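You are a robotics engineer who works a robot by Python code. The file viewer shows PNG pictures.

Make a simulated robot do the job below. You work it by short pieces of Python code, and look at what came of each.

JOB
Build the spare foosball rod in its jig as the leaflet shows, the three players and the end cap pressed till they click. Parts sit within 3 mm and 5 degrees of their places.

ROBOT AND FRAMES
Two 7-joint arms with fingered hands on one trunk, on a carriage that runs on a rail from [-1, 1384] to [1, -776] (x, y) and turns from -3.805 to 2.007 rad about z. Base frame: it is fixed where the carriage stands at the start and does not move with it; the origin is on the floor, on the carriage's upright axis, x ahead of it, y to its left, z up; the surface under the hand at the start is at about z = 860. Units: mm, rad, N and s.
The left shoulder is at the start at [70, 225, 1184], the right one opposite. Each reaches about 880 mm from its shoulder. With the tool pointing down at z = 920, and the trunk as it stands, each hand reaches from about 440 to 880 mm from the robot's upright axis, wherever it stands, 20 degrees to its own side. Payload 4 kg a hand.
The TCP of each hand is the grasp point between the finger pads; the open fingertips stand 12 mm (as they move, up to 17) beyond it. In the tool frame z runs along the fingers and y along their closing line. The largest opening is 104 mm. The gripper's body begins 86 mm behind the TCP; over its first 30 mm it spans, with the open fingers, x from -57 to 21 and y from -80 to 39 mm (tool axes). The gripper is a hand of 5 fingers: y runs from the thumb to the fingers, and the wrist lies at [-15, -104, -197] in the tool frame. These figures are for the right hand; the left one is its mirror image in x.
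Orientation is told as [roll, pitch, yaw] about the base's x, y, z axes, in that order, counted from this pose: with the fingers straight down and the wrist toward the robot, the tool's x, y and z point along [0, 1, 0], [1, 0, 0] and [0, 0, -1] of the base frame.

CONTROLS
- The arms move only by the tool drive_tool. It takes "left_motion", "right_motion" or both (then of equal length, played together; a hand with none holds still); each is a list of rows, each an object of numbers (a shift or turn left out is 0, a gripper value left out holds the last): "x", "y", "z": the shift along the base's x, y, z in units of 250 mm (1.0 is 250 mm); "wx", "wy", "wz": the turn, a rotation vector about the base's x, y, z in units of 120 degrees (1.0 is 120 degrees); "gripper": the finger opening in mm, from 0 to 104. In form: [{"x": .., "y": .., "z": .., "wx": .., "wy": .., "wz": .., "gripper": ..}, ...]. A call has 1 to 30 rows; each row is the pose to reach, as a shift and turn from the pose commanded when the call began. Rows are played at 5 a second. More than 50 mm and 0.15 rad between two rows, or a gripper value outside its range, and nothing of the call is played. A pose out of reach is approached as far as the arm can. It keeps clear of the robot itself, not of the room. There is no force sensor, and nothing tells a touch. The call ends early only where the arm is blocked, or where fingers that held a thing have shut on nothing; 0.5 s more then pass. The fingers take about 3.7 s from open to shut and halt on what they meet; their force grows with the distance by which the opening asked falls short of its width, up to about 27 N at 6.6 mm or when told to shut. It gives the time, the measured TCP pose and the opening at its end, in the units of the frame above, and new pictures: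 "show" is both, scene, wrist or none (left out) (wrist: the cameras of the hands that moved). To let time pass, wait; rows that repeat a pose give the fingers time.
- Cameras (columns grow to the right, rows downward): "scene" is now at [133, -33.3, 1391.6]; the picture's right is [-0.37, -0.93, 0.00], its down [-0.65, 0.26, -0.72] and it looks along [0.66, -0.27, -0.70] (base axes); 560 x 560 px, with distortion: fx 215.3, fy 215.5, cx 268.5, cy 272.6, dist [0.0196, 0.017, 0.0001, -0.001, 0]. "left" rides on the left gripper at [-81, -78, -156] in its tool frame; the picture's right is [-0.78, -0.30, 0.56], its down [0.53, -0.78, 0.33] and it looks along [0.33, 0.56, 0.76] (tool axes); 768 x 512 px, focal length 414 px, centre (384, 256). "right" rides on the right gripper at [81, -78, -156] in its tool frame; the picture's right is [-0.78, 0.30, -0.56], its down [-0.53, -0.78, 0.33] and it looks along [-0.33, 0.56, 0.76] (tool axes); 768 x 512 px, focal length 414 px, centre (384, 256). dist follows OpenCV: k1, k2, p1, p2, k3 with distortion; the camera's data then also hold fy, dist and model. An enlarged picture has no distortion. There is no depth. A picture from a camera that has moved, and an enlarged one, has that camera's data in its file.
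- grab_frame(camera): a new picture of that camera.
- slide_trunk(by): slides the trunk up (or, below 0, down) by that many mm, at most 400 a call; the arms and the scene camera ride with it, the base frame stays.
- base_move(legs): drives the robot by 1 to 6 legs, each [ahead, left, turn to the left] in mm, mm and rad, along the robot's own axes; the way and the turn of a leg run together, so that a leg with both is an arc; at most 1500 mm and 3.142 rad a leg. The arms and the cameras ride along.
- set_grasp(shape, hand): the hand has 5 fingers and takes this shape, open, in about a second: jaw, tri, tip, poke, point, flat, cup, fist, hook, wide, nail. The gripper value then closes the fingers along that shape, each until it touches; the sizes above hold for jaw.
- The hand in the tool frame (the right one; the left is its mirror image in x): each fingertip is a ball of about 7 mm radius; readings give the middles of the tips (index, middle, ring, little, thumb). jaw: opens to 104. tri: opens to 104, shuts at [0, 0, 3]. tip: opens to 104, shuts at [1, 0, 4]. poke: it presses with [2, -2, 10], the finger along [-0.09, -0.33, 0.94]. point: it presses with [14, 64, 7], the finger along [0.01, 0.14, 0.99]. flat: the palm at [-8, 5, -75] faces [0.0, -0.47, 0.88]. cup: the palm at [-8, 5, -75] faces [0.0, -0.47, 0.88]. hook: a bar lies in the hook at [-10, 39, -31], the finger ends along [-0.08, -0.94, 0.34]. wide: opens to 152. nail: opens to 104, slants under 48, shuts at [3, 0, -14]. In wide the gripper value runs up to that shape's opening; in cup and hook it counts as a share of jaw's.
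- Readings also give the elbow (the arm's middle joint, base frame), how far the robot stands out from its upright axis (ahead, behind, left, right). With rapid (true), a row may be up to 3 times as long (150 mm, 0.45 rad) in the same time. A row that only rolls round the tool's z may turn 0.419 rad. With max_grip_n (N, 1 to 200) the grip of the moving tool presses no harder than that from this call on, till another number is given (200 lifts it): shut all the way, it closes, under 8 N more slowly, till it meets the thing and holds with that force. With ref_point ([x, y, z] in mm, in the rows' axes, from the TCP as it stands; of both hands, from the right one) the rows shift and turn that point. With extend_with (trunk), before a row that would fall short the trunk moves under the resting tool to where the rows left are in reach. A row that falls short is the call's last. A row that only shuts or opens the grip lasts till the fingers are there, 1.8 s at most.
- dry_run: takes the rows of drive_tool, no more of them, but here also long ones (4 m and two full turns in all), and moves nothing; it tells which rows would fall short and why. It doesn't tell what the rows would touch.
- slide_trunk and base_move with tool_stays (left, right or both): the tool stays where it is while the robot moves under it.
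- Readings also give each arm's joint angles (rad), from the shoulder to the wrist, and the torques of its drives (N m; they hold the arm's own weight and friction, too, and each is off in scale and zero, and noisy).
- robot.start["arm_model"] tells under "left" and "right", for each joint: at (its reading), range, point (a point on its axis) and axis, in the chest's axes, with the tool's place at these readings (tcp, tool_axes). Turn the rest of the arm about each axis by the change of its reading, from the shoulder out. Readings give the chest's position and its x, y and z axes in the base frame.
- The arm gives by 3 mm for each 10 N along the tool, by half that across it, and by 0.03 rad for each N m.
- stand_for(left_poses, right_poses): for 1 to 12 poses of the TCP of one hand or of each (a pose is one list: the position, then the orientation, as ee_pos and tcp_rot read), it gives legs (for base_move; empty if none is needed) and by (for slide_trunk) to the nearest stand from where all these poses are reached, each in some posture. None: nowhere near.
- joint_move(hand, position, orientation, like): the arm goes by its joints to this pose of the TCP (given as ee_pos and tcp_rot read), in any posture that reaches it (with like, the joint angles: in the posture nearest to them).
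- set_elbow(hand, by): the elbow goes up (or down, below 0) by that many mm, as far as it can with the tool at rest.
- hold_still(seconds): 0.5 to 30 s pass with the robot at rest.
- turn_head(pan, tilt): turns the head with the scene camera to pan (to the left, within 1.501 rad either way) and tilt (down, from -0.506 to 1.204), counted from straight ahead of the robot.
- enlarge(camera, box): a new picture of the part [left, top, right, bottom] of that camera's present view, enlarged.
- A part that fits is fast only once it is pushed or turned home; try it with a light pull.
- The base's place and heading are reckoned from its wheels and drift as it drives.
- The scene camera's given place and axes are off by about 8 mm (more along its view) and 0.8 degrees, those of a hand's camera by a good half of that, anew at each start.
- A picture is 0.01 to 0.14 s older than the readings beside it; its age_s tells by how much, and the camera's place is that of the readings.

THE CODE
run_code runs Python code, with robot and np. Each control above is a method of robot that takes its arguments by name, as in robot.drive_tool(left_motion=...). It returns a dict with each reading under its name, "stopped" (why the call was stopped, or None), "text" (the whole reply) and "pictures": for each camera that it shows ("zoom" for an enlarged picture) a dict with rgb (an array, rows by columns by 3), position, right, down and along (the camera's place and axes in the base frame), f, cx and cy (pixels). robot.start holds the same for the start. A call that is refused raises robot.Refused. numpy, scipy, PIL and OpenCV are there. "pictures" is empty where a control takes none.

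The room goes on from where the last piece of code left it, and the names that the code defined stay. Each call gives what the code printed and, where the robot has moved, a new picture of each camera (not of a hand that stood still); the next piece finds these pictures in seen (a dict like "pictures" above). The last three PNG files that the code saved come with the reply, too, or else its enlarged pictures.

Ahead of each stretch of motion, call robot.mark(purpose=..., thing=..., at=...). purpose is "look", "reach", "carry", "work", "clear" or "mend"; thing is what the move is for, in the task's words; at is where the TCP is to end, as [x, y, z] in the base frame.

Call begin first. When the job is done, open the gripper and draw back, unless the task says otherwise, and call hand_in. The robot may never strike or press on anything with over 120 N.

Request:
begin()

```text
The code runs in /workdir/runs/start0.
t: 0.0
left_ee_pos: [618.9, -86.3, 1210.3]
left_tcp_rot: [0.001, 0.0, 0.0]
left_grip_width: 103.7
left_shape: jaw
left_fingertips: [[-6.4, 58.2, 3.2], [11.3, 59.6, 4.0], [28.0, 60.3, 0.3], [43.6, 57.3, -18.8], [-0.5, -59.7, 1.7]]
left_joint angles: [1.517, -0.265, -0.609, 1.131, 0.332, -1.972, 0.726]
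left_joint torques: [18.85, 0.4, 3.22, 3.65, -0.29, 0.35, -0.01]
left_elbow: [393.4, 124.2, 1182.2]
right_ee_pos: [356.6, -500.6, 1170.5]
right_tcp_rot: [0.0, 0.0, 0.0]
right_grip_width: 103.6
right_shape: jaw
right_fingertips: [[6.5, 57.6, 3.3], [-10.9, 59.3, 3.6], [-28.2, 58.9, 0.1], [-42.8, 57.3, -19.2], [0.2, -58.7, 2.2]]
right_joint angles: [0.061, 1.255, 0.923, 2.005, 1.452, -1.962, 0.19]
right_joint torques: [4.25, 16.43, 5.5, 0.52, -0.21, 0.79, -0.16]
right_elbow: [89.6, -551.2, 1095.2]
trunk travel left (down, up): [-679.0, 261.0]
robot x, y, heading: [2.0, -3.4, -0.0]
stands out: [695.0, 228.0, 1605.0, 996.0]
chest position: [-0.1, -1.1, 1182.6]
chest axes: [[1.0, 0.0, 0.0], [0.0, 1.0, 0.0], [0.0, 0.0, 1.0]]
head pan, tilt: [-0.382, 0.773]
at 0 s; pictures: scene, right, left
```

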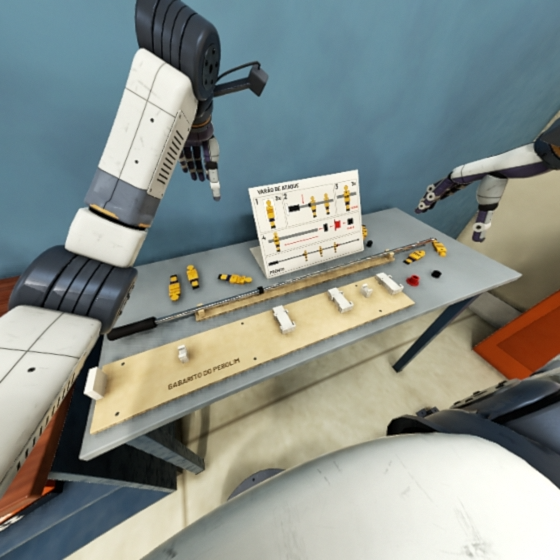

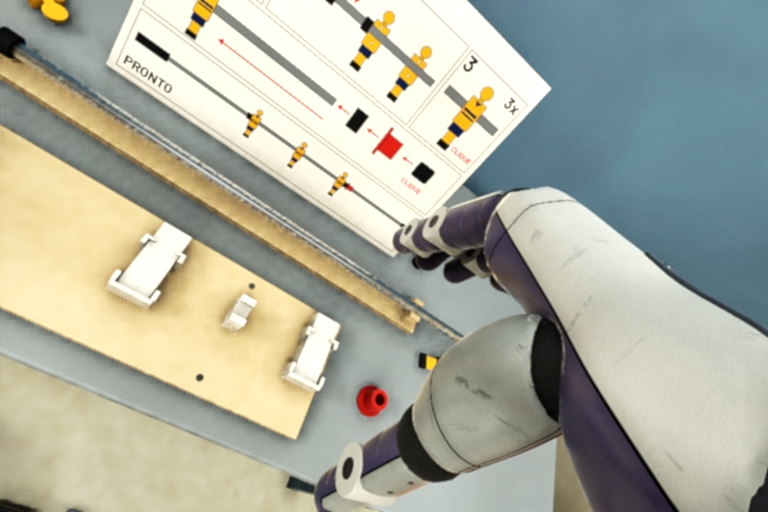

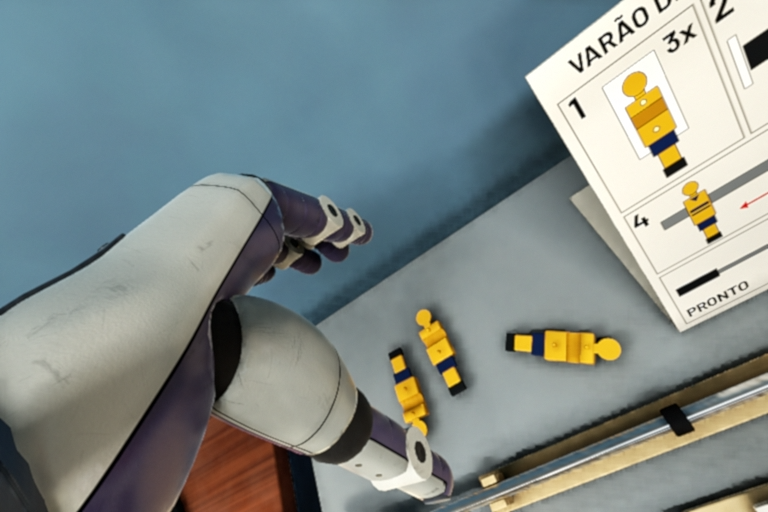

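```python
from PIL import Image
import json
print(robot.start.keys())
for k,v in robot.start['pictures'].items():
    print(k,{a:(b if a!='rgb' else b.shape) for a,b in v.items()})
def save(p,name): Image.fromarray(p['rgb'] if isinstance(p,dict) else p).save(name)
r=robot.enlarge(camera='scene',box=[240,160,380,300]); z1=r['pictures']['zoom']; save(z1,'z1.png')
print(r['text']); print({a:(b if a!='rgb' else b.shape) for a,b in z1.items()})
print(robot.start['arm_model'])
```

```text
dict_keys(['stopped', 'text', 't', 'left_ee_pos', 'left_tcp_rot', 'left_grip_width', 'left_shape', 'left_fingertips', 'left_joint angles', 'left_joint torques', 'left_elbow', 'right_ee_pos', 'right_tcp_rot', 'right_grip_width', 'right_shape', 'right_fingertips', 'right_joint angles', 'right_joint torques', 'right_elbow', 'trunk travel left (down, up)', 'robot x, y, heading', 'stands out', 'chest position', 'chest axes', 'head pan, tilt', 'pictures', 'arm_model'])
scene {'position': array([ 133. ,  -33.3, 1391.6]), 'right': array([-0.3723, -0.9281,  0.    ]), 'down': array([-0.6482,  0.2601, -0.7157]), 'along': array([ 0.6642, -0.2665, -0.6984]), 'f': 215.3, 'cx': 268.5, 'cy': 272.6, 'fy': 215.5, 'dist': array([ 0.0196,  0.017 ,  0.0001, -0.001 ,  0.    ]), 'model': 'radial', 'age_s': 0.021, 'rgb': (560, 560, 3)}
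right {'position': array([ 278. , -419.9, 1326.2]), 'right': array([ 0.297 , -0.775 ,  0.5578]), 'down': array([-0.7768, -0.5359, -0.3309]), 'along': array([ 0.5554, -0.335 , -0.7611]), 'f': 413.8, 'cx': 384.0, 'cy': 256.0, 'age_s': 0.025, 'rgb': (512, 768, 3)}
left {'position': array([ 542.2, -167. , 1365.5]), 'right': array([-0.2953, -0.7771, -0.5559]), 'down': array([-0.7782,  0.5332, -0.332 ]), 'along': array([ 0.5543,  0.3344, -0.7621]), 'f': 413.8, 'cx': 384.0, 'cy': 256.0, 'age_s': 0.044, 'rgb': (512, 768, 3)}
4.02 times; it has an f, cx and cy of its own
{'position': array([ 133. ,  -33.3, 1391.6]), 'right': array([-0.3723, -0.9281,  0.    ]), 'down': array([-0.6482,  0.2601, -0.7157]), 'along': array([ 0.6642, -0.2665, -0.6984]), 'f': 864.7, 'cx': 114.3, 'cy': 449.2, 'age_s': 0.021, 'rgb': (560, 560, 3)}
{'left': {'at': [1.51669, -0.26616, -0.60982, 1.13045, 0.33109, -1.97135, 0.72693], 'range': [[-1.15192, 2.96706], [-0.40143, 2.56563], [-2.56563, 2.56563], [0.03491, 2.51327], [-2.86234, 2.86234], [-2.00713, 2.00713], [-3.00197, 3.00197]], 'point': [[70.0, 155.0, 0.0], [70.0, 225.0, 0.0], [168.2, 198.2, -5.3], [395.4, 124.5, -1.2], [446.0, 61.8, 65.1], [514.5, -71.4, 223.0], [547.6, -71.4, 179.0]], 'axis': [[0.0, -1.0, 0.0], [0.0541, 0.0, 0.9985], [-0.9634, 0.263, 0.0522], [-0.2462, -0.7909, -0.5603], [-0.3147, 0.612, -0.7255], [-0.5308, -0.7472, -0.4], [-0.6018, 0.0, 0.7986]], 'slides': [False, False, False, False, False, False, False], 'tcp': [618.9, -86.4, 25.7], 'tool_axes': [[0.0001, 1.0, 0.0], [1.0, -0.0001, 0.0], [0.0, 0.0, -1.0]]}, 'right': {'at': [0.06161, 1.25507, 0.92328, 2.00486, 1.45264, -1.96158, 0.19042], 'range': [[-1.15192, 2.96706], [-0.40143, 2.56563], [-2.56563, 2.56563], [0.03491, 2.51327], [-2.86234, 2.86234], [-2.00713, 2.00713], [-3.00197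, 3.00197]], 'point': [[70.0, -155.0, 0.0], [70.0, -225.0, 0.0], [71.9, -322.0, -31.6], [87.6, -553.2, -89.5], [143.4, -554.6, -1.3], [251.3, -516.5, 183.8], [284.4, -516.5, 139.8]], 'axis': [[0.0, -1.0, 0.0], [-0.9981, 0.0, -0.0616], [0.0191, -0.9506, -0.3099], [-0.8314, -0.1873, 0.5232], [0.4958, 0.1751, 0.8506], [0.1512, -0.9819, 0.114], [0.6019, 0.0, -0.7986]], 'slides': [False, False, False, False, False, False, False], 'tcp': [355.7, -501.5, -13.5], 'tool_axes': [[0.0, 1.0, -0.0001], [1.0, 0.0, 0.0], [0.0, -0.0001, -1.0]]}}
at 0 s; pictures: z1.png
```

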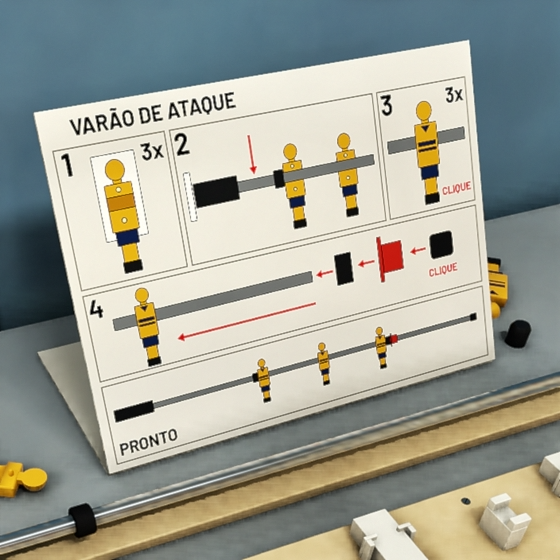

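```python
def zoom(cam,box,name=None):
    r=robot.enlarge(camera=cam,box=box); z=r['pictures']['zoom']
    if name: save(z,name)
    return z
z2=zoom('scene',[350,200,460,310],'z2.png')
z3=zoom('scene',[155,240,265,350],'z3.png')
z4=zoom('scene',[260,245,370,355],'z4.png')
```

```text
at 0 s; pictures: z2.png, z3.png, z4.png
```

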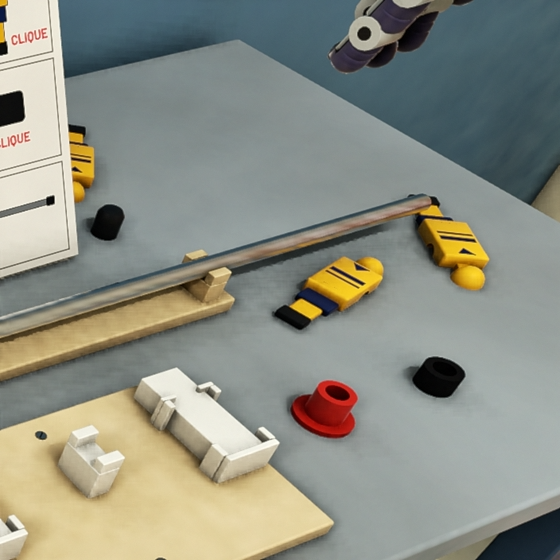

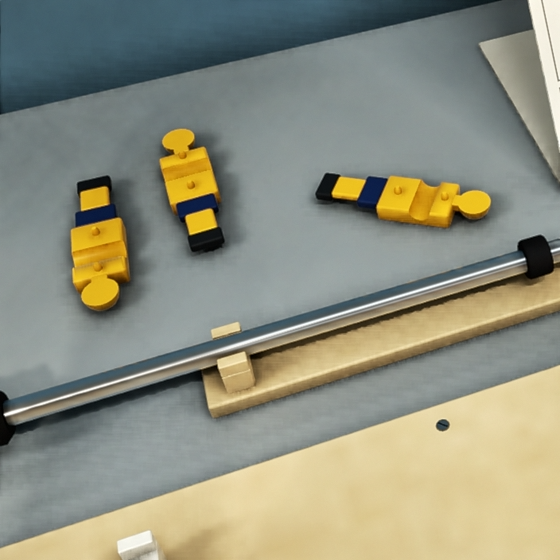

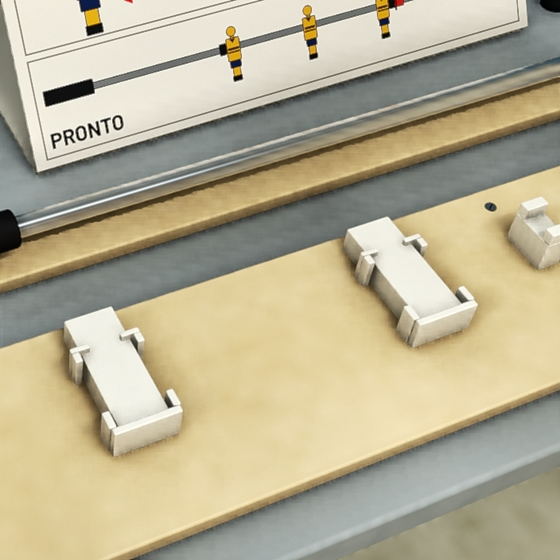

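```python
z5=zoom('scene',[70,295,220,445],'z5.png')
z6=zoom('scene',[250,170,345,265],'z6.png')
z7=zoom('scene',[290,170,380,260],'z7.png')
```

```text
at 0 s; pictures: z5.png, z6.png, z7.png
```

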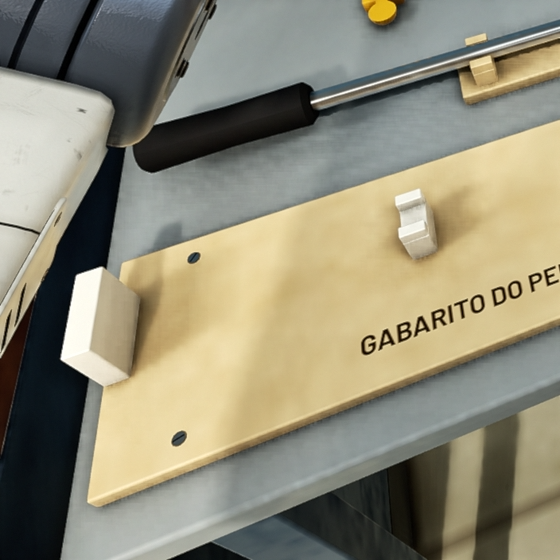

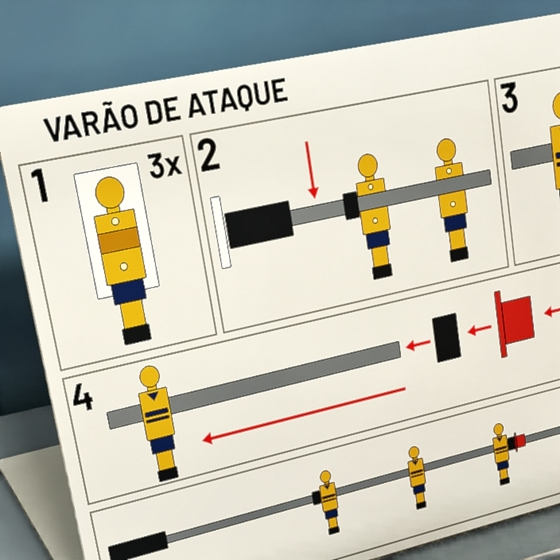

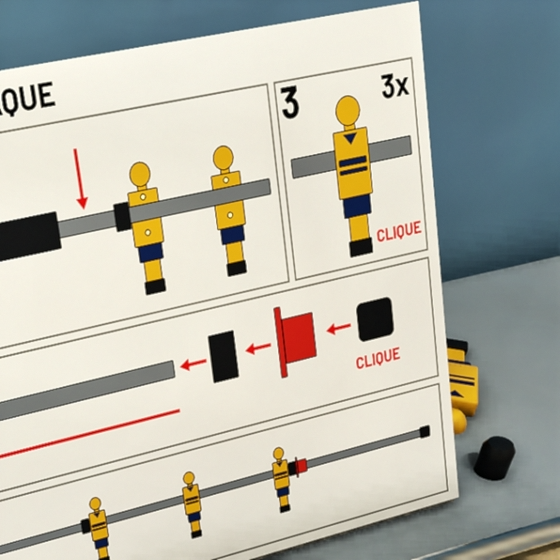

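```python
S0=robot.start['pictures']
zr1=zoom('right',[90,200,218,328],'z1.png')
zr2=zoom('right',[260,290,410,440],'z2.png')
zl1=zoom('left',[495,280,635,420],'z3.png')
print(zr1['rgb'].shape,zl1['rgb'].shape)
```

```text
(512, 768, 3) (512, 768, 3)
at 0 s; pictures: z1.png, z2.png, z3.png
```

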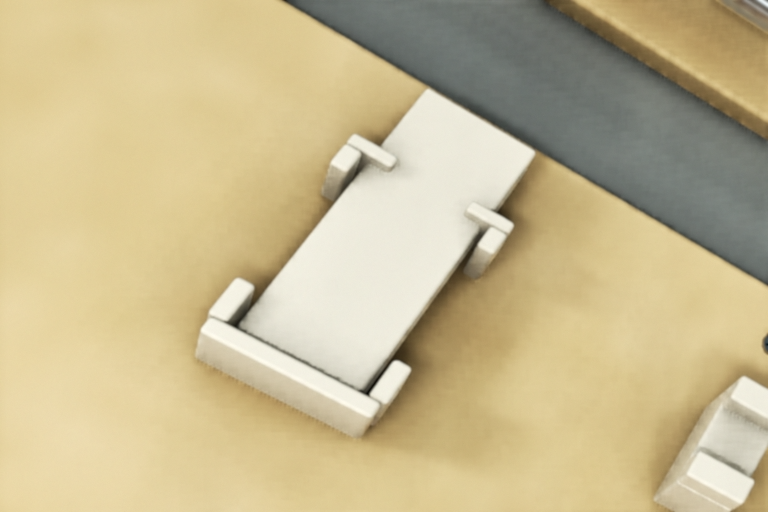

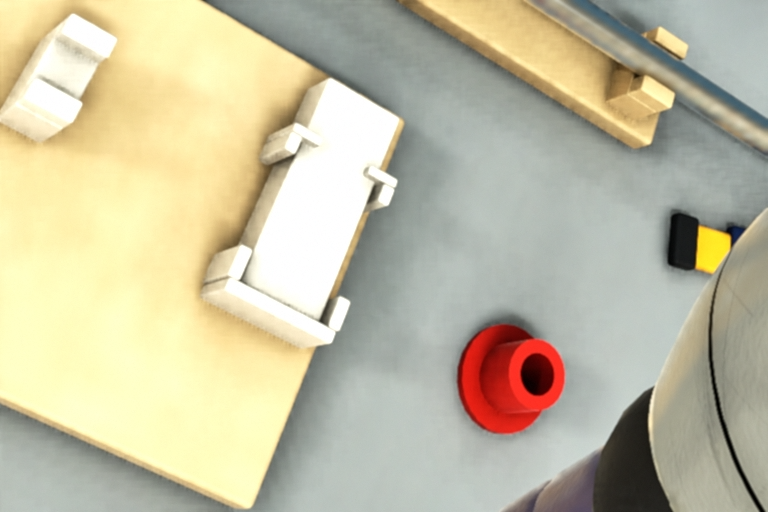

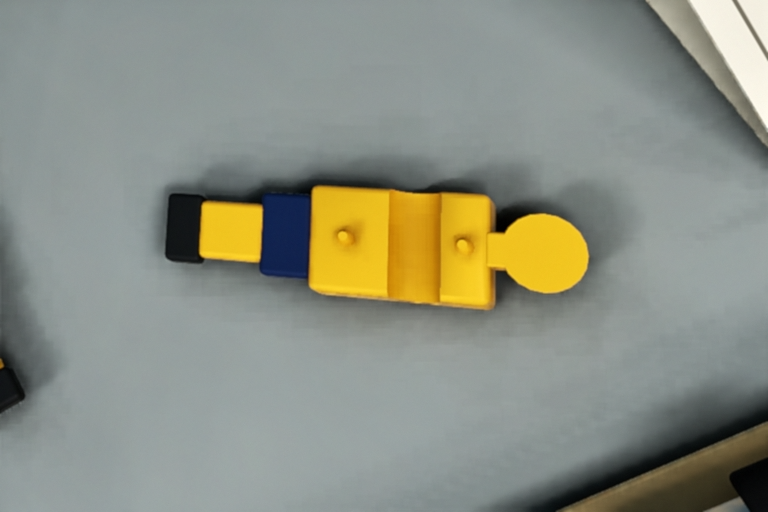

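```python
import cv2
from scipy.spatial.transform import Rotation as Rot
from scipy.optimize import least_squares
np.set_printoptions(precision=2,suppress=True,linewidth=160)
def camR(p): return np.array([p['right'],p['down'],p['along']],float)
def proj(p,X):
    X=np.asarray(X,float); Y=(X-p['position'])@camR(p).T
    x=Y[...,0]/Y[...,2]; y=Y[...,1]/Y[...,2]
    if 'dist' in p:
        k1,k2,p1,p2,k3=p['dist']; r2=x*x+y*y; s=1+k1*r2+k2*r2*r2+k3*r2**3
        x,y=x*s+2*p1*x*y+p2*(r2+2*x*x), y*s+p1*(r2+2*y*y)+2*p2*x*y
    return np.stack([p['f']*x+p['cx'],p.get('fy',p['f'])*y+p['cy']],-1)
def ray(p,uv):
    u,v=uv
    if 'dist' in p:
        K=np.array([[p['f'],0,p['cx']],[0,p['fy'],p['cy']],[0,0,1]])
        x,y=cv2.undistortPoints(np.array([[[u,v]]],float),K,np.array(p['dist']))[0,0]
    else: x,y=(u-p['cx'])/p['f'],(v-p['cy'])/p['f']
    d=np.array([x,y,1.])@camR(p); return d/np.linalg.norm(d)
def onz(p,uv,z):
    d=ray(p,uv); return p['position']+d*(z-p['position'][2])/d[2]
def tri(obs):
    A=np.zeros((3,3));b=np.zeros(3)
    for p,uv in obs:
        d=ray(p,uv);M=np.eye(3)-np.outer(d,d);A+=M;b+=M@p['position']
    X=np.linalg.solve(A,b)
    return X,[float(np.round(np.linalg.norm(np.cross(X-p['position'],ray(p,uv))),2)) for p,uv in obs]
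def ortho(p,x0,x1,y0,y1,z,s=1.,grid=50):
    xs=np.arange(x1,x0,-1/s); ys=np.arange(y1,y0,-1/s)
    Yg,Xg=np.meshgrid(ys,xs); P=np.stack([Xg,Yg,np.full_like(Xg,z)],-1)
    uv=proj(p,P).astype(np.float32)
    im=cv2.remap(p['rgb'],uv[...,0],uv[...,1],cv2.INTER_CUBIC)
    if grid:
        o=im.copy()
        for x in np.arange(np.ceil(x0/grid)*grid,x1,grid):
            r=int(round((x1-x)*s)); cv2.line(o,(0,r),(im.shape[1],r),(0,255,255),1); cv2.putText(im,str(int(x)),(2,r-2),0,0.4,(255,0,255),1);cv2.putText(o,str(int(x)),(2,r-2),0,0.4,(255,0,255),1)
        for y in np.arange(np.ceil(y0/grid)*grid,y1,grid):
            c=int(round((y1-y)*s)); cv2.line(o,(c,0),(c,im.shape[0]),(0,255,255),1); cv2.putText(im,str(int(y)),(c+2,12),0,0.4,(255,0,255),1);cv2.putText(o,str(int(y)),(c+2,12),0,0.4,(255,0,255),1)
        im=cv2.addWeighted(im,0.7,o,0.3,0)
    return im
save(ortho(S0['scene'],200,900,-900,450,860,1.0),'o1.png')
save(ortho(S0['right'],200,900,-900,450,860,1.0),'o2.png')
save(ortho(S0['left'],200,900,-900,450,860,1.0),'o3.png')
```

```text
at 0 s; pictures: o1.png, o2.png, o3.png
```

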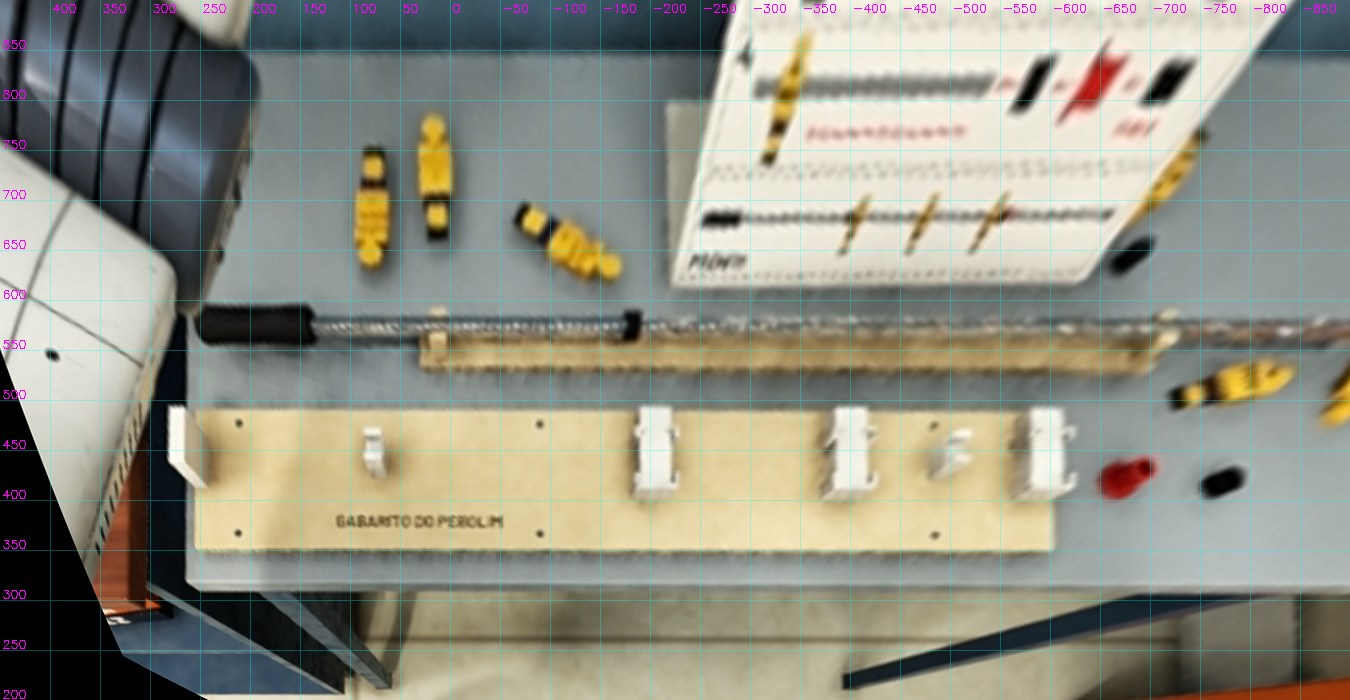

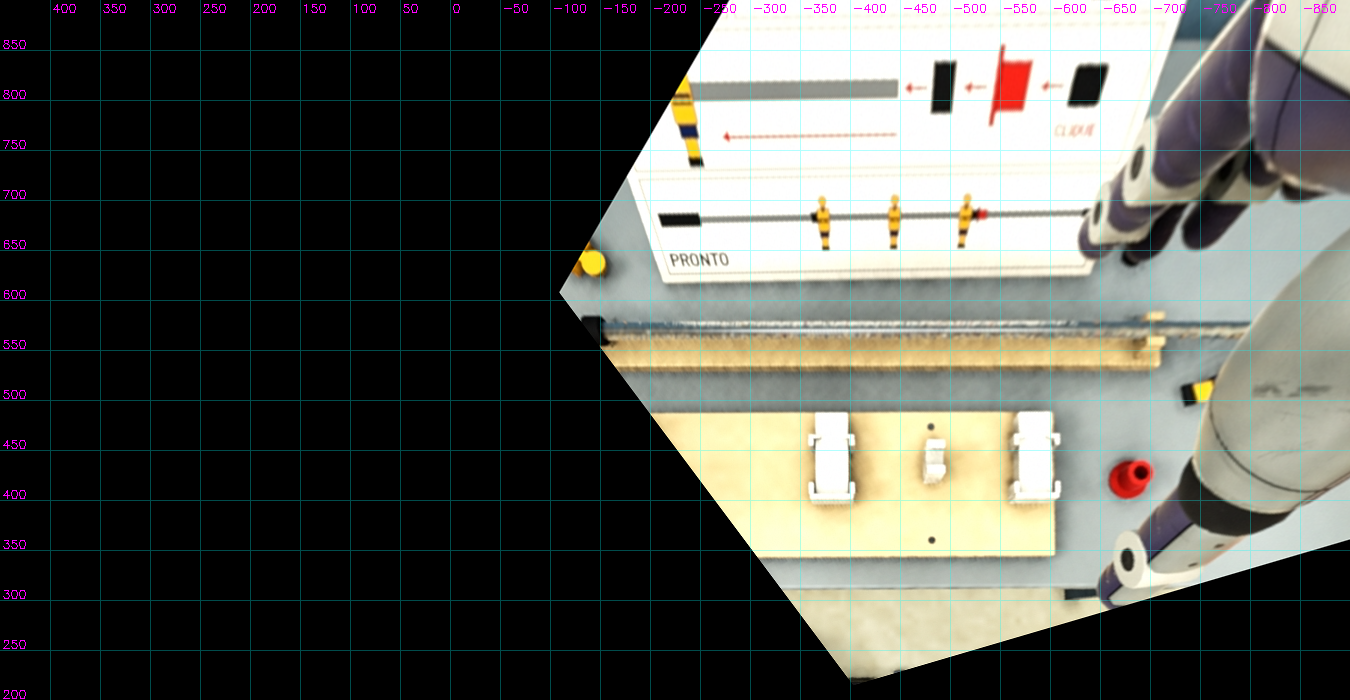

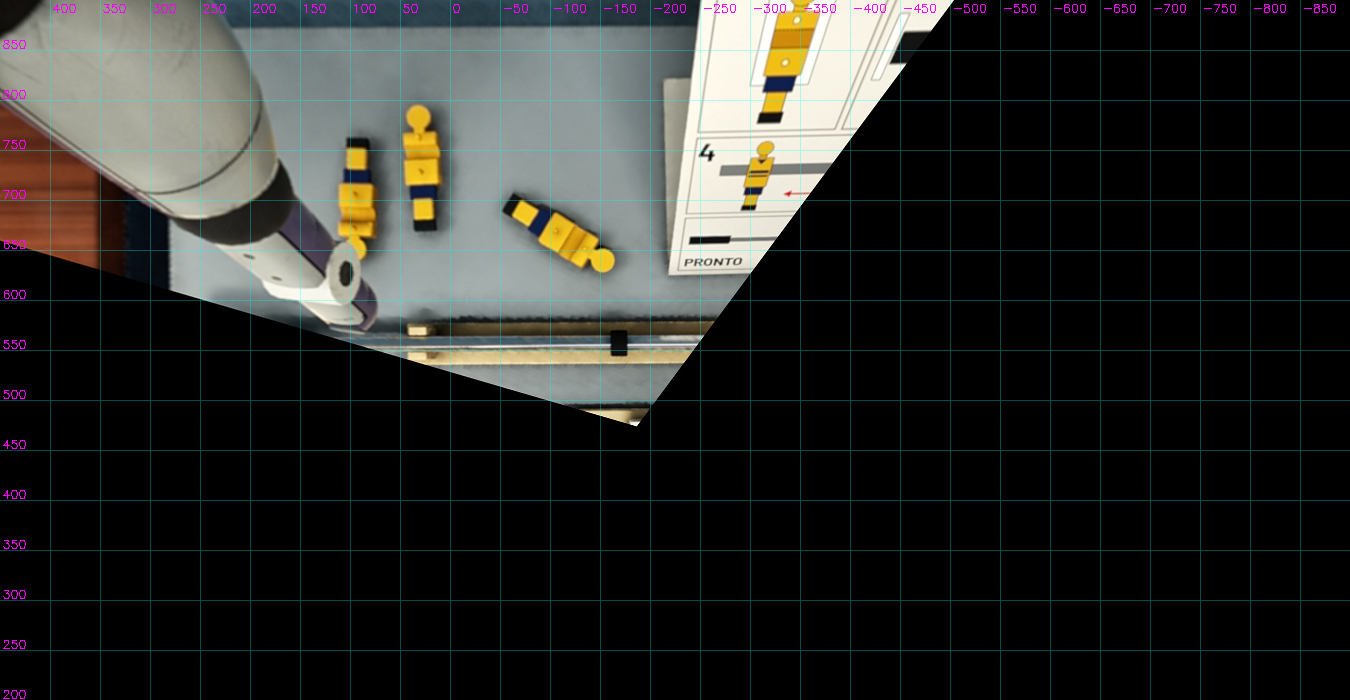

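```python
import time, pickle
def mosaic(cam,box=None,k=4):
    """pinhole picture, k times the resolution, stitched from enlargements"""
    W,H=(560,560) if cam=='scene' else (768,512)
    if box is None: box=[0,0,W,H]
    tw,th=W/k,H/k
    nx=max(1,int(np.ceil((box[2]-box[0]-2)/(tw-4)))); ny=max(1,int(np.ceil((box[3]-box[1]-2)/(th-4))))
    xs=np.linspace(box[0],max(box[0],box[2]-tw),nx); ys=np.linspace(box[1],max(box[1],box[3]-th),ny)
    tiles=[]
    for y in ys:
        for x in xs:
            x=min(x,W-tw); y=min(y,H-th)
            tiles.append(zoom(cam,[int(round(x)),int(round(y)),int(round(x))+int(tw),int(round(y))+int(th)]))
    f=np.mean([t['f'] for t in tiles])
    x0=min(-t['cx']/t['f'] for t in tiles); y0=min(-t['cy']/t['f'] for t in tiles)
    x1=max((W-t['cx'])/t['f'] for t in tiles); y1=max((H-t['cy'])/t['f'] for t in tiles)
    cx,cy=-x0*f,-y0*f; w,h=int((x1-x0)*f),int((y1-y0)*f)
    im=np.zeros((h,w,3),np.uint8)
    for t in tiles:
        s=f/t['f']; M=np.array([[s,0,cx-s*t['cx']],[0,s,cy-s*t['cy']]])
        o=cv2.warpAffine(t['rgb'],M,(w,h),flags=cv2.INTER_LINEAR,borderMode=cv2.BORDER_REPLICATE)
        m=cv2.warpAffine(np.full((H,W),255,np.uint8),M,(w,h),flags=cv2.INTER_NEAREST)>0
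        im[m]=o[m]
    p={a:tiles[0][a] for a in('position','right','down','along')}; p.update(f=f,cx=cx,cy=cy,rgb=im,cam=cam)
    return p
t=time.time()
V={}
V['s0']=mosaic('scene',[70,165,530,465],k=6); print(time.time()-t,V['s0']['rgb'].shape)
V['r0']=mosaic('right',[0,0,570,470],k=4); print(time.time()-t)
V['l0']=mosaic('left',[370,0,768,512],k=4); print(time.time()-t)
save(cv2.resize(V['s0']['rgb'],None,fx=.5,fy=.5,interpolation=cv2.INTER_AREA),'o1.png')
save(cv2.resize(V['r0']['rgb'],None,fx=.5,fy=.5,interpolation=cv2.INTER_AREA),'o2.png')
save(cv2.resize(V['l0']['rgb'],None,fx=.5,fy=.5,interpolation=cv2.INTER_AREA),'o3.png')
for k in V: print(k,V[k]['rgb'].shape,V[k]['f'],V[k]['cx'],V[k]['cy'])
print(zr1['f'],zr1['cx'],zr1['cy'])
```

```text
53.18132305145264 (1807, 2727, 3)
84.3427619934082
107.94984006881714
s0 (1807, 2727, 3) 1312.2875 1187.4415494034874 653.0589894026975
r0 (1880, 2279, 3) 1655.3 1536.0 1024.0
l0 (2047, 1591, 3) 1655.2999999999997 55.999999999999986 1023.9999999999999
1655.3 1304.0 224.0
at 0 s; pictures: o1.png, o2.png, o3.png
```

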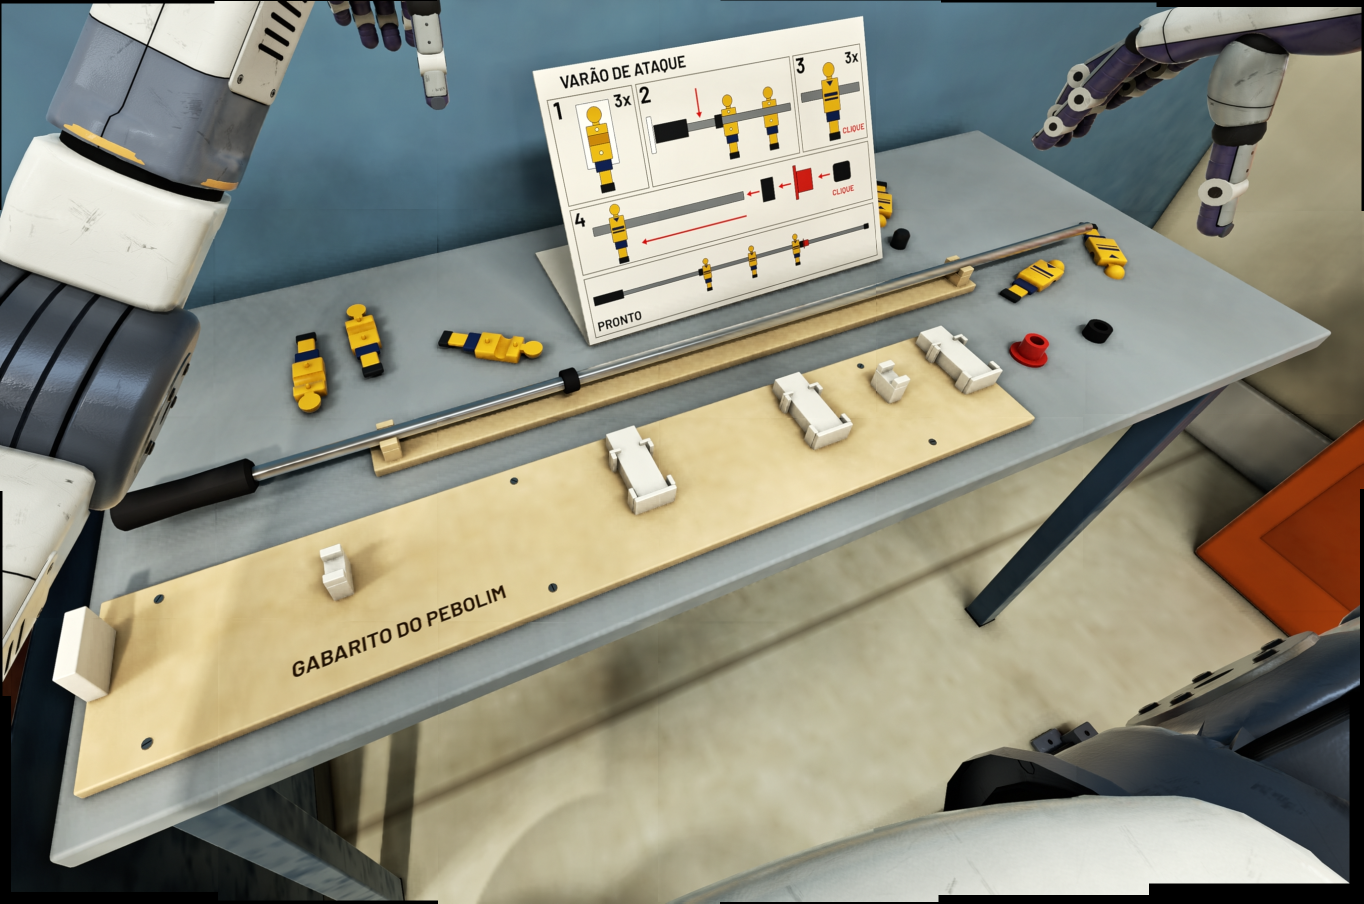

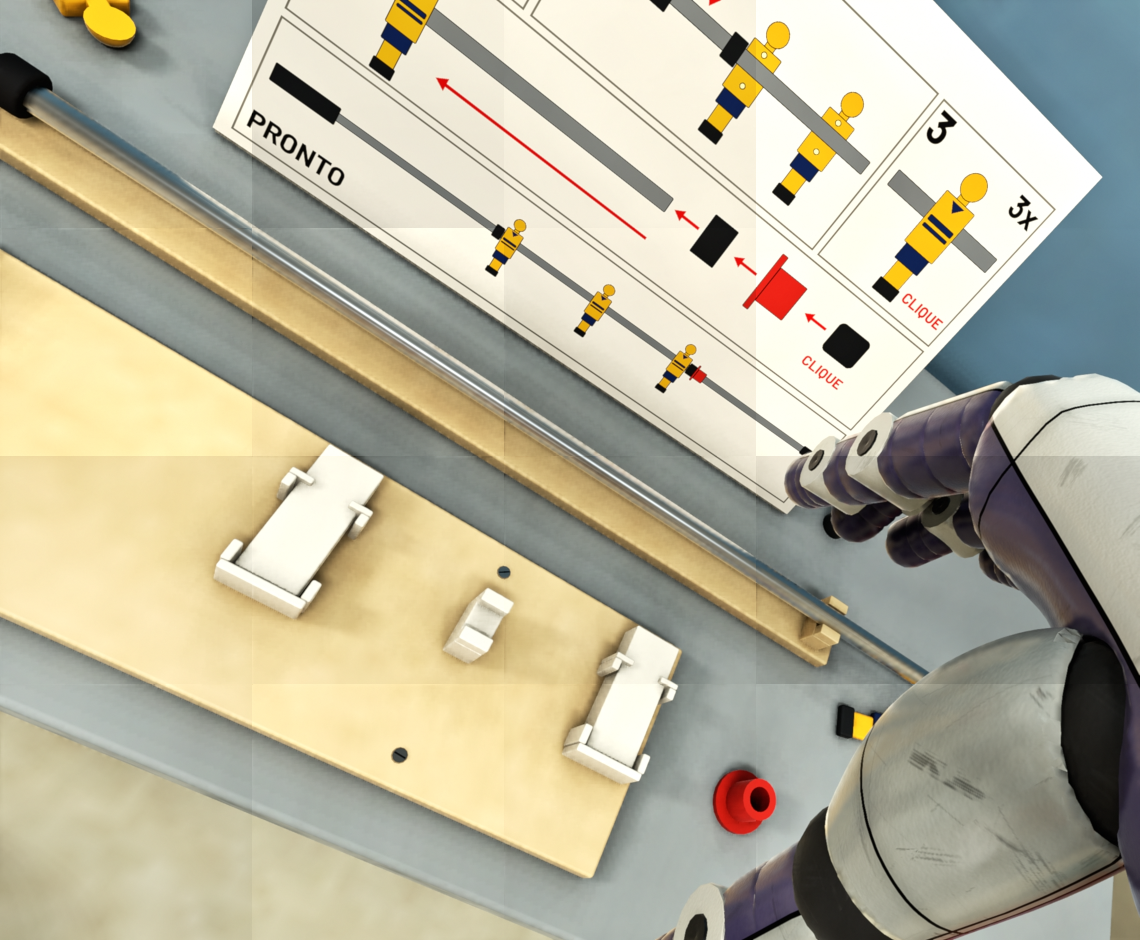

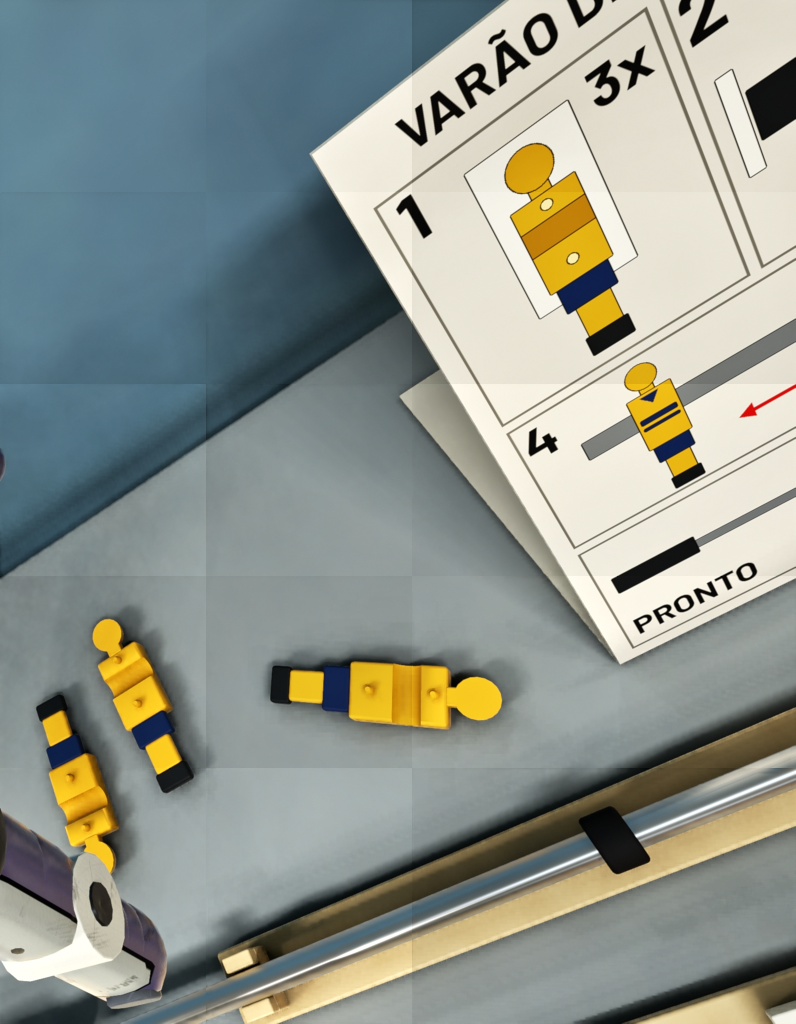

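```python
def crop(p,c,half,s=2,grid=True,pts=None,lines=None):
    """crop around pixel c; returns picture dict (own f,cx,cy)"""
    hx,hy=(half,half) if np.isscalar(half) else half
    x0,y0=c[0]-hx,c[1]-hy
    M=np.array([[s,0,-s*x0+0.5*s-0.5],[0,s,-s*y0+0.5*s-0.5]],float)
    im=cv2.warpAffine(p['rgb'],M,(int(2*hx*s),int(2*hy*s)),flags=cv2.INTER_CUBIC if s>=1 else cv2.INTER_AREA)
    q={a:b for a,b in p.items() if a!='rgb'}; q.update(f=p['f']*s,cx=(p['cx']-x0)*s,cy=(p['cy']-y0)*s,rgb=im)
    if 'fy' in p: q['fy']=p['fy']*s
    return q
def sheet(qs,name,cols=None):
    """lays crops side by side; returns pictures whose pixel coordinates are those of the sheet"""
    cols=cols or len(qs); h=max(q['rgb'].shape[0] for q in qs); w=max(q['rgb'].shape[1] for q in qs)
    rows=(len(qs)+cols-1)//cols; im=np.zeros((rows*h,cols*w,3),np.uint8); out=[]
    for i,q in enumerate(qs):
        r,c=divmod(i,cols); a=q['rgb']; im[r*h:r*h+a.shape[0],c*w:c*w+a.shape[1]]=a
        o=dict(q); o['cx']=q['cx']+c*w; o['cy']=q['cy']+r*h; o['rgb']=im; o['win']=(c*w,r*h,c*w+a.shape[1],r*h+a.shape[0]); out.append(o)
    save(im,name); return out
for k in V: V[k]['id']=k
A1=sheet([crop(V['s0'],(1625,820),110,3),crop(V['r0'],(600,1060),220,1.5)],'o1.png')
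A2=sheet([crop(V['s0'],(980,695),110,3),crop(V['l0'],(770,1390),264,1.25)],'o2.png')
A3=sheet([crop(V['s0'],(2110,590),165,4)],'o3.png')
```

```text
at 0 s; pictures: o1.png, o2.png, o3.png
```

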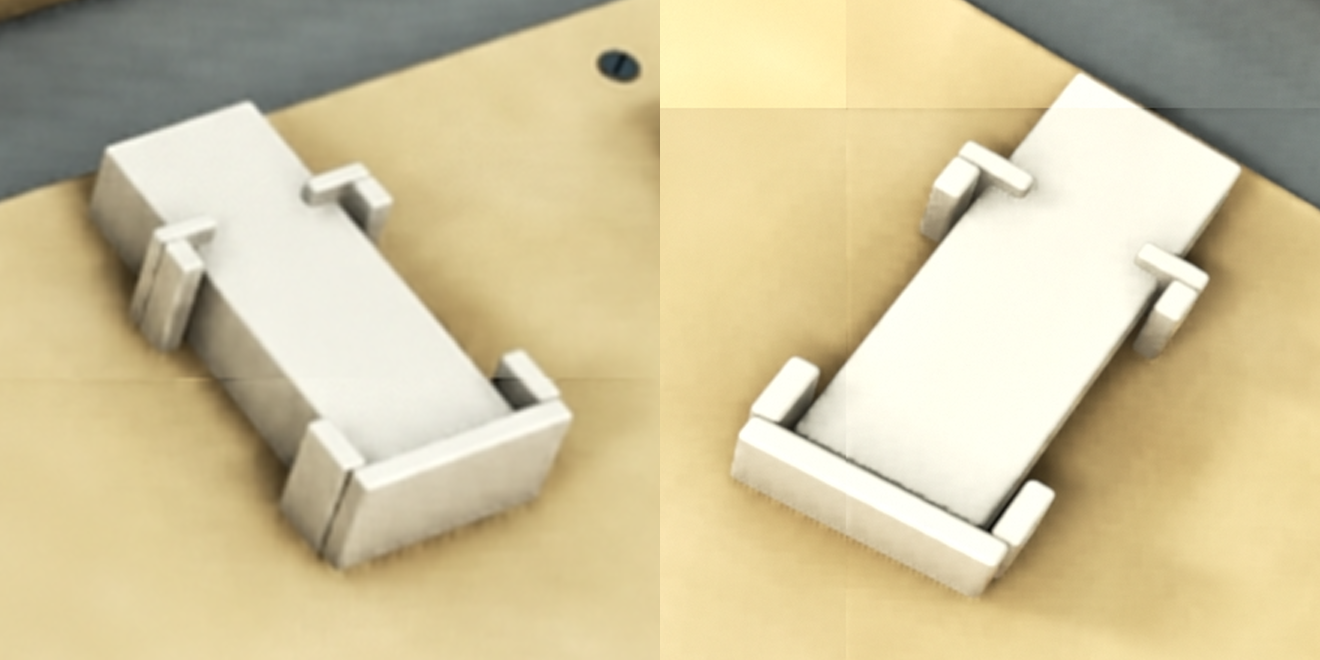

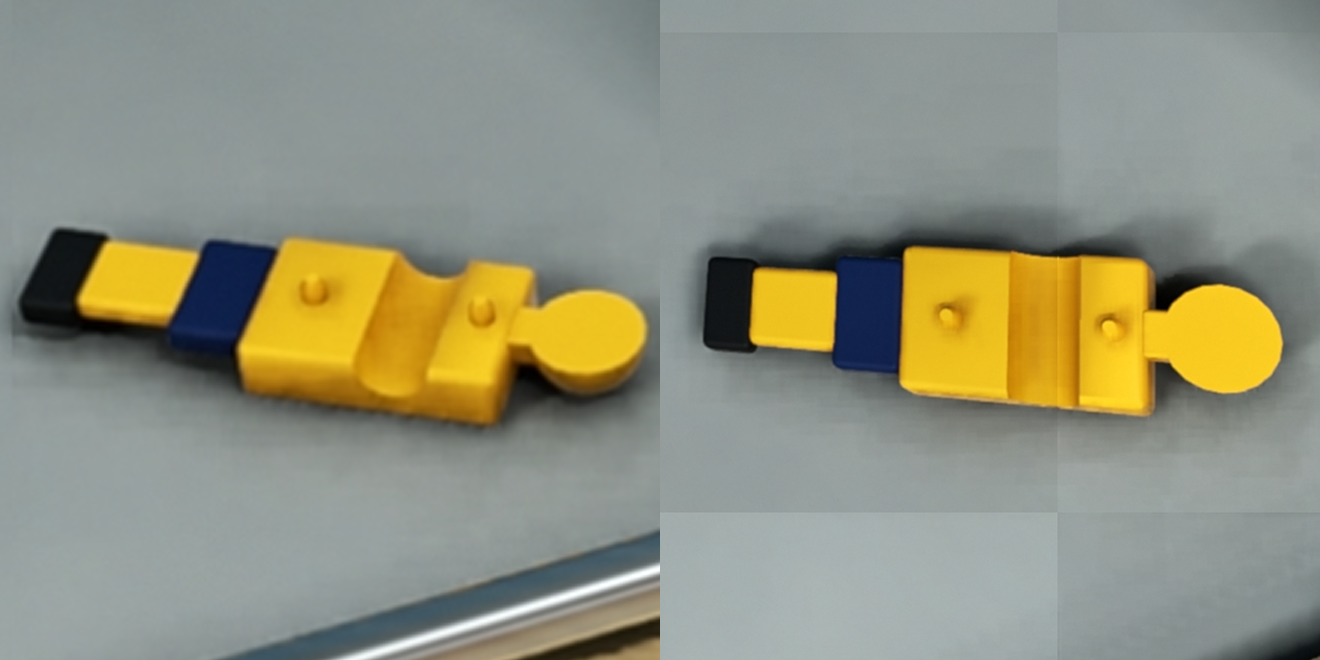

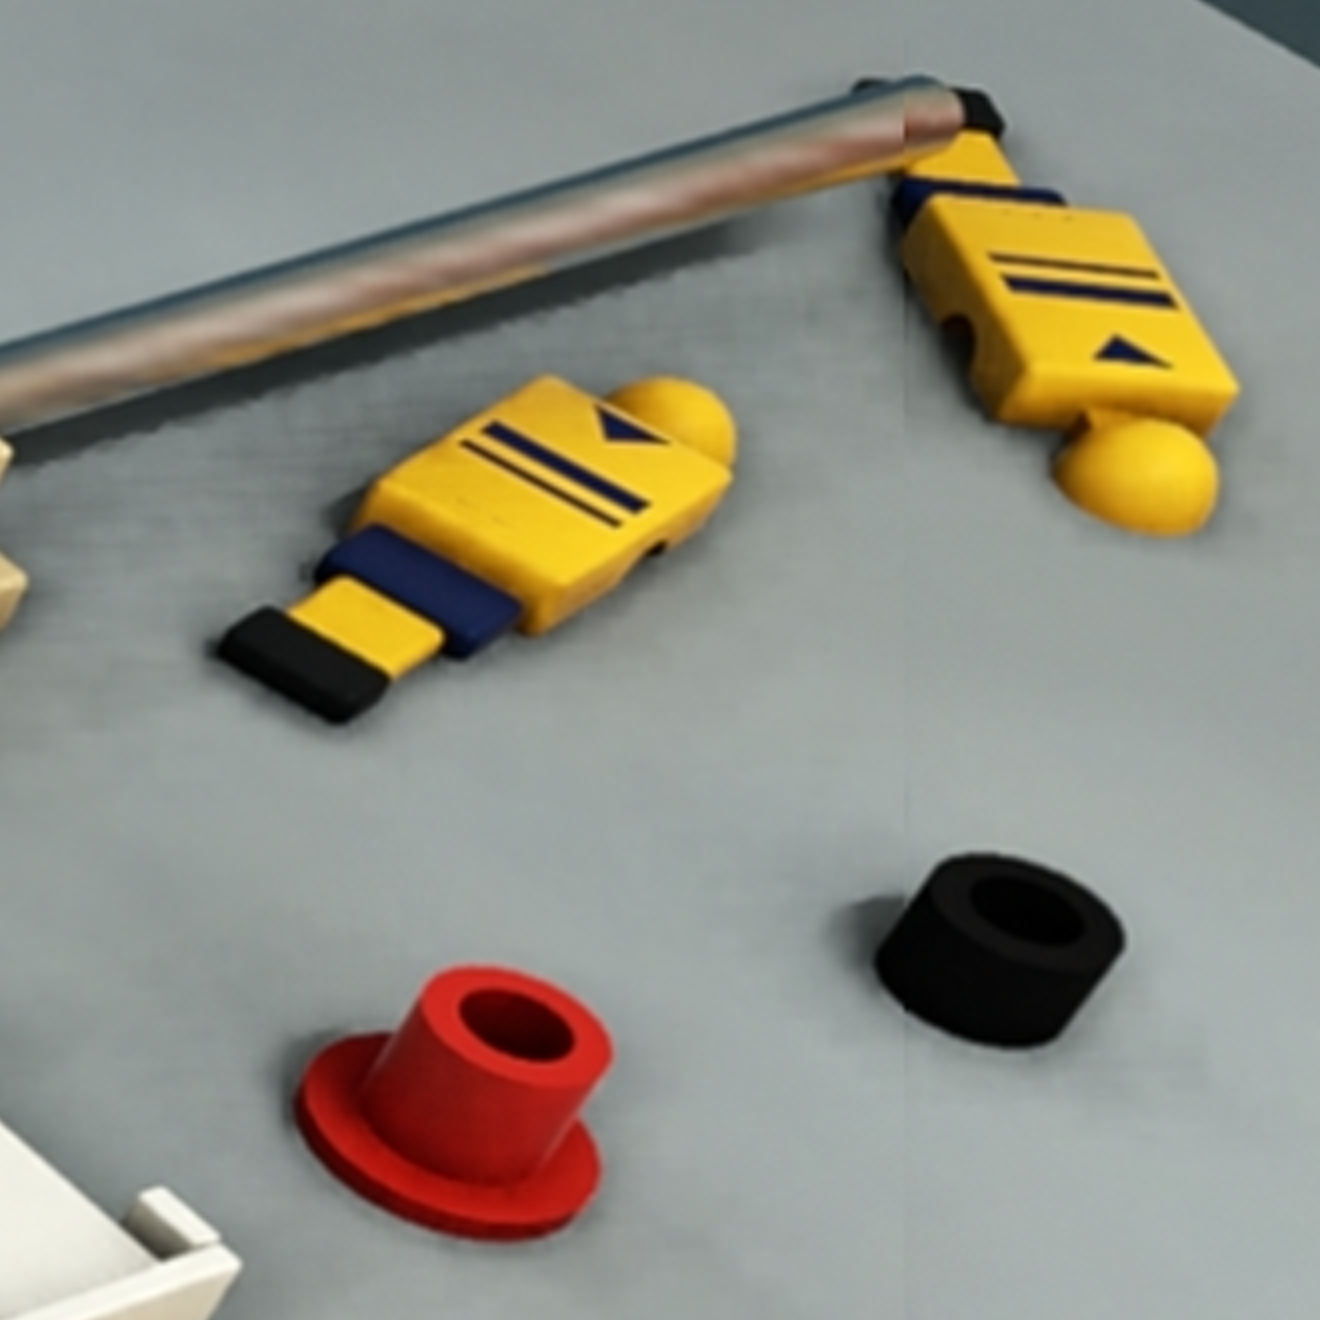

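```python
OBS={}   # (view id, landmark) -> (x,y,sigma)
for k in V: V[k]['stand']=0
CAL={'scene':np.zeros(6),'left':np.zeros(6),'right':np.zeros(6)}; STAND={0:np.zeros(3)}; PIV={0:np.array([2.,-3.4,0])}; DV={}; LM={}
def add(p,name,uv,sig=1.5):
    d=camR(p)@ray(p,uv); OBS[(p['id'],name)]=(d[0]/d[2],d[1]/d[2],sig/p['f'])
def orth(R):
    u,_,v=np.linalg.svd(R); return u@v
def standT(s,ST=None):
    e=(ST or STAND)[s]; Rz=Rot.from_rotvec([0,0,e[2]]).as_matrix(); return Rz,PIV[s]-Rz@PIV[s]+np.array([e[0],e[1],0])
def cpose(p,cal=None,st=None,dv=None):
    c=(cal or CAL)[p['cam']]+(dv if dv is not None else DV).get(p['id'],np.zeros(6))
    R=orth(camR(p).T); pos=p['position']+R@c[:3]; R=R@Rot.from_rotvec(c[3:]).as_matrix()
    Rz,t=standT(p['stand'],st); return Rz@pos+t,Rz@R
def cor(p):
    if p.get('corrected'): return p
    pos,R=cpose(p); q=dict(p); q.update(position=pos,right=R[:,0],down=R[:,1],along=R[:,2],corrected=True); return q
def blob(p,uv,r):
    x0,y0=int(uv[0]-r),int(uv[1]-r); a=p['rgb'][y0:y0+2*int(r),x0:x0+2*int(r),0].astype(float)
    hi=np.percentile(a,70); lo=np.percentile(a,2); m=(a<(hi+lo)/2+0.05*(hi-lo)).astype(np.uint8)
    cs,_=cv2.findContours(m,cv2.RETR_EXTERNAL,cv2.CHAIN_APPROX_NONE); c=max(cs,key=cv2.contourArea)
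    (cx,cy),ax,_=cv2.fitEllipse(c); return np.array([x0+cx+.5,y0+cy+.5]),ax
for n,uv in dict(sc1f=(159,599),sc1n=(147,743),sc2f=(514,481),sc2n=(553,588),sc3f=(860,366),sc3n=(932,442)).items():
    c,ax=blob(V['s0'],np.array(uv)*2,20); add(V['s0'],n,c,0.5); print(n,c,np.array(ax))
for n,uv in dict(sc3f=(504,572),sc3n=(400,755)).items():
    c,ax=blob(V['r0'],np.array(uv)*2,28); add(V['r0'],n,c,0.5); print(n,c,np.array(ax))
for n,(a,b) in dict(n2_fl=((105,150),(1079,73)),n2_fr=((249,101),(1241,168)),n2_nl=((364,491),(738,434)),n2_nr=((572,413),(994,567))).items():
    add(A1[0],n,a,3);add(A1[1],n,b,3)
for n,(a,b) in dict(b3_head=((589,332),(1225,339))).items():
    add(A2[0],n,a,2);add(A2[1],n,b,2)
add(V['r0'],'b3_head',(221,47),3)
for n,d in dict(lf_bl=dict(s0=(590,344),r0=(213,128),l0=(620,663)),lf_tl=dict(s0=(533,71),l0=(311,153)),lf_tr=dict(s0=(863,16),r0=(1102,177)),lf_br=dict(s0=(882,258),r0=(789,513))).items():
    for v,uv in d.items(): add(V[v],n,np.array(uv)*2,3)
    print(n,tri([(V[v],np.array(uv)*2) for v,uv in d.items()]))
def warp_plane(p,O,U,W,w,h,s):
    a,b=np.meshgrid((np.arange(int(w*s))+.5)/s,(np.arange(int(h*s))+.5)/s)
    uv=(proj(p,O+a[...,None]*U+b[...,None]*W)-.5).astype(np.float32)
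    return cv2.remap(p['rgb'],uv[...,0],uv[...,1],cv2.INTER_CUBIC)
```

```text
sc1f [ 317.88 1198.24] [14.38 22.54]
sc1n [ 294.16 1487.33] [17.75 27.85]
sc2f [1028.27  962.07] [13.07 15.55]
sc2n [1105.74 1175.61] [16.88 17.52]
sc3f [1721.17  732.12] [ 9.37 13.98]
sc3n [1865.13  883.9 ] [11.1  16.21]
sc3f [1007.97 1144.8 ] [23.78 25.57]
sc3n [ 799.68 1510.45] [28.49 31.36]
lf_bl (array([ 620.36, -218.39,  858.6 ]), [5.99, 4.89, 5.3])
lf_tl (array([ 800.83, -225.63, 1098.52]), [5.46, 5.46])
lf_tr (array([ 776.77, -637.67, 1116.12]), [6.92, 6.92])
lf_br (array([ 634.43, -647.82,  846.44]), [3.55, 3.55])
at 0 s; pictures: none, as the robot has not moved
```

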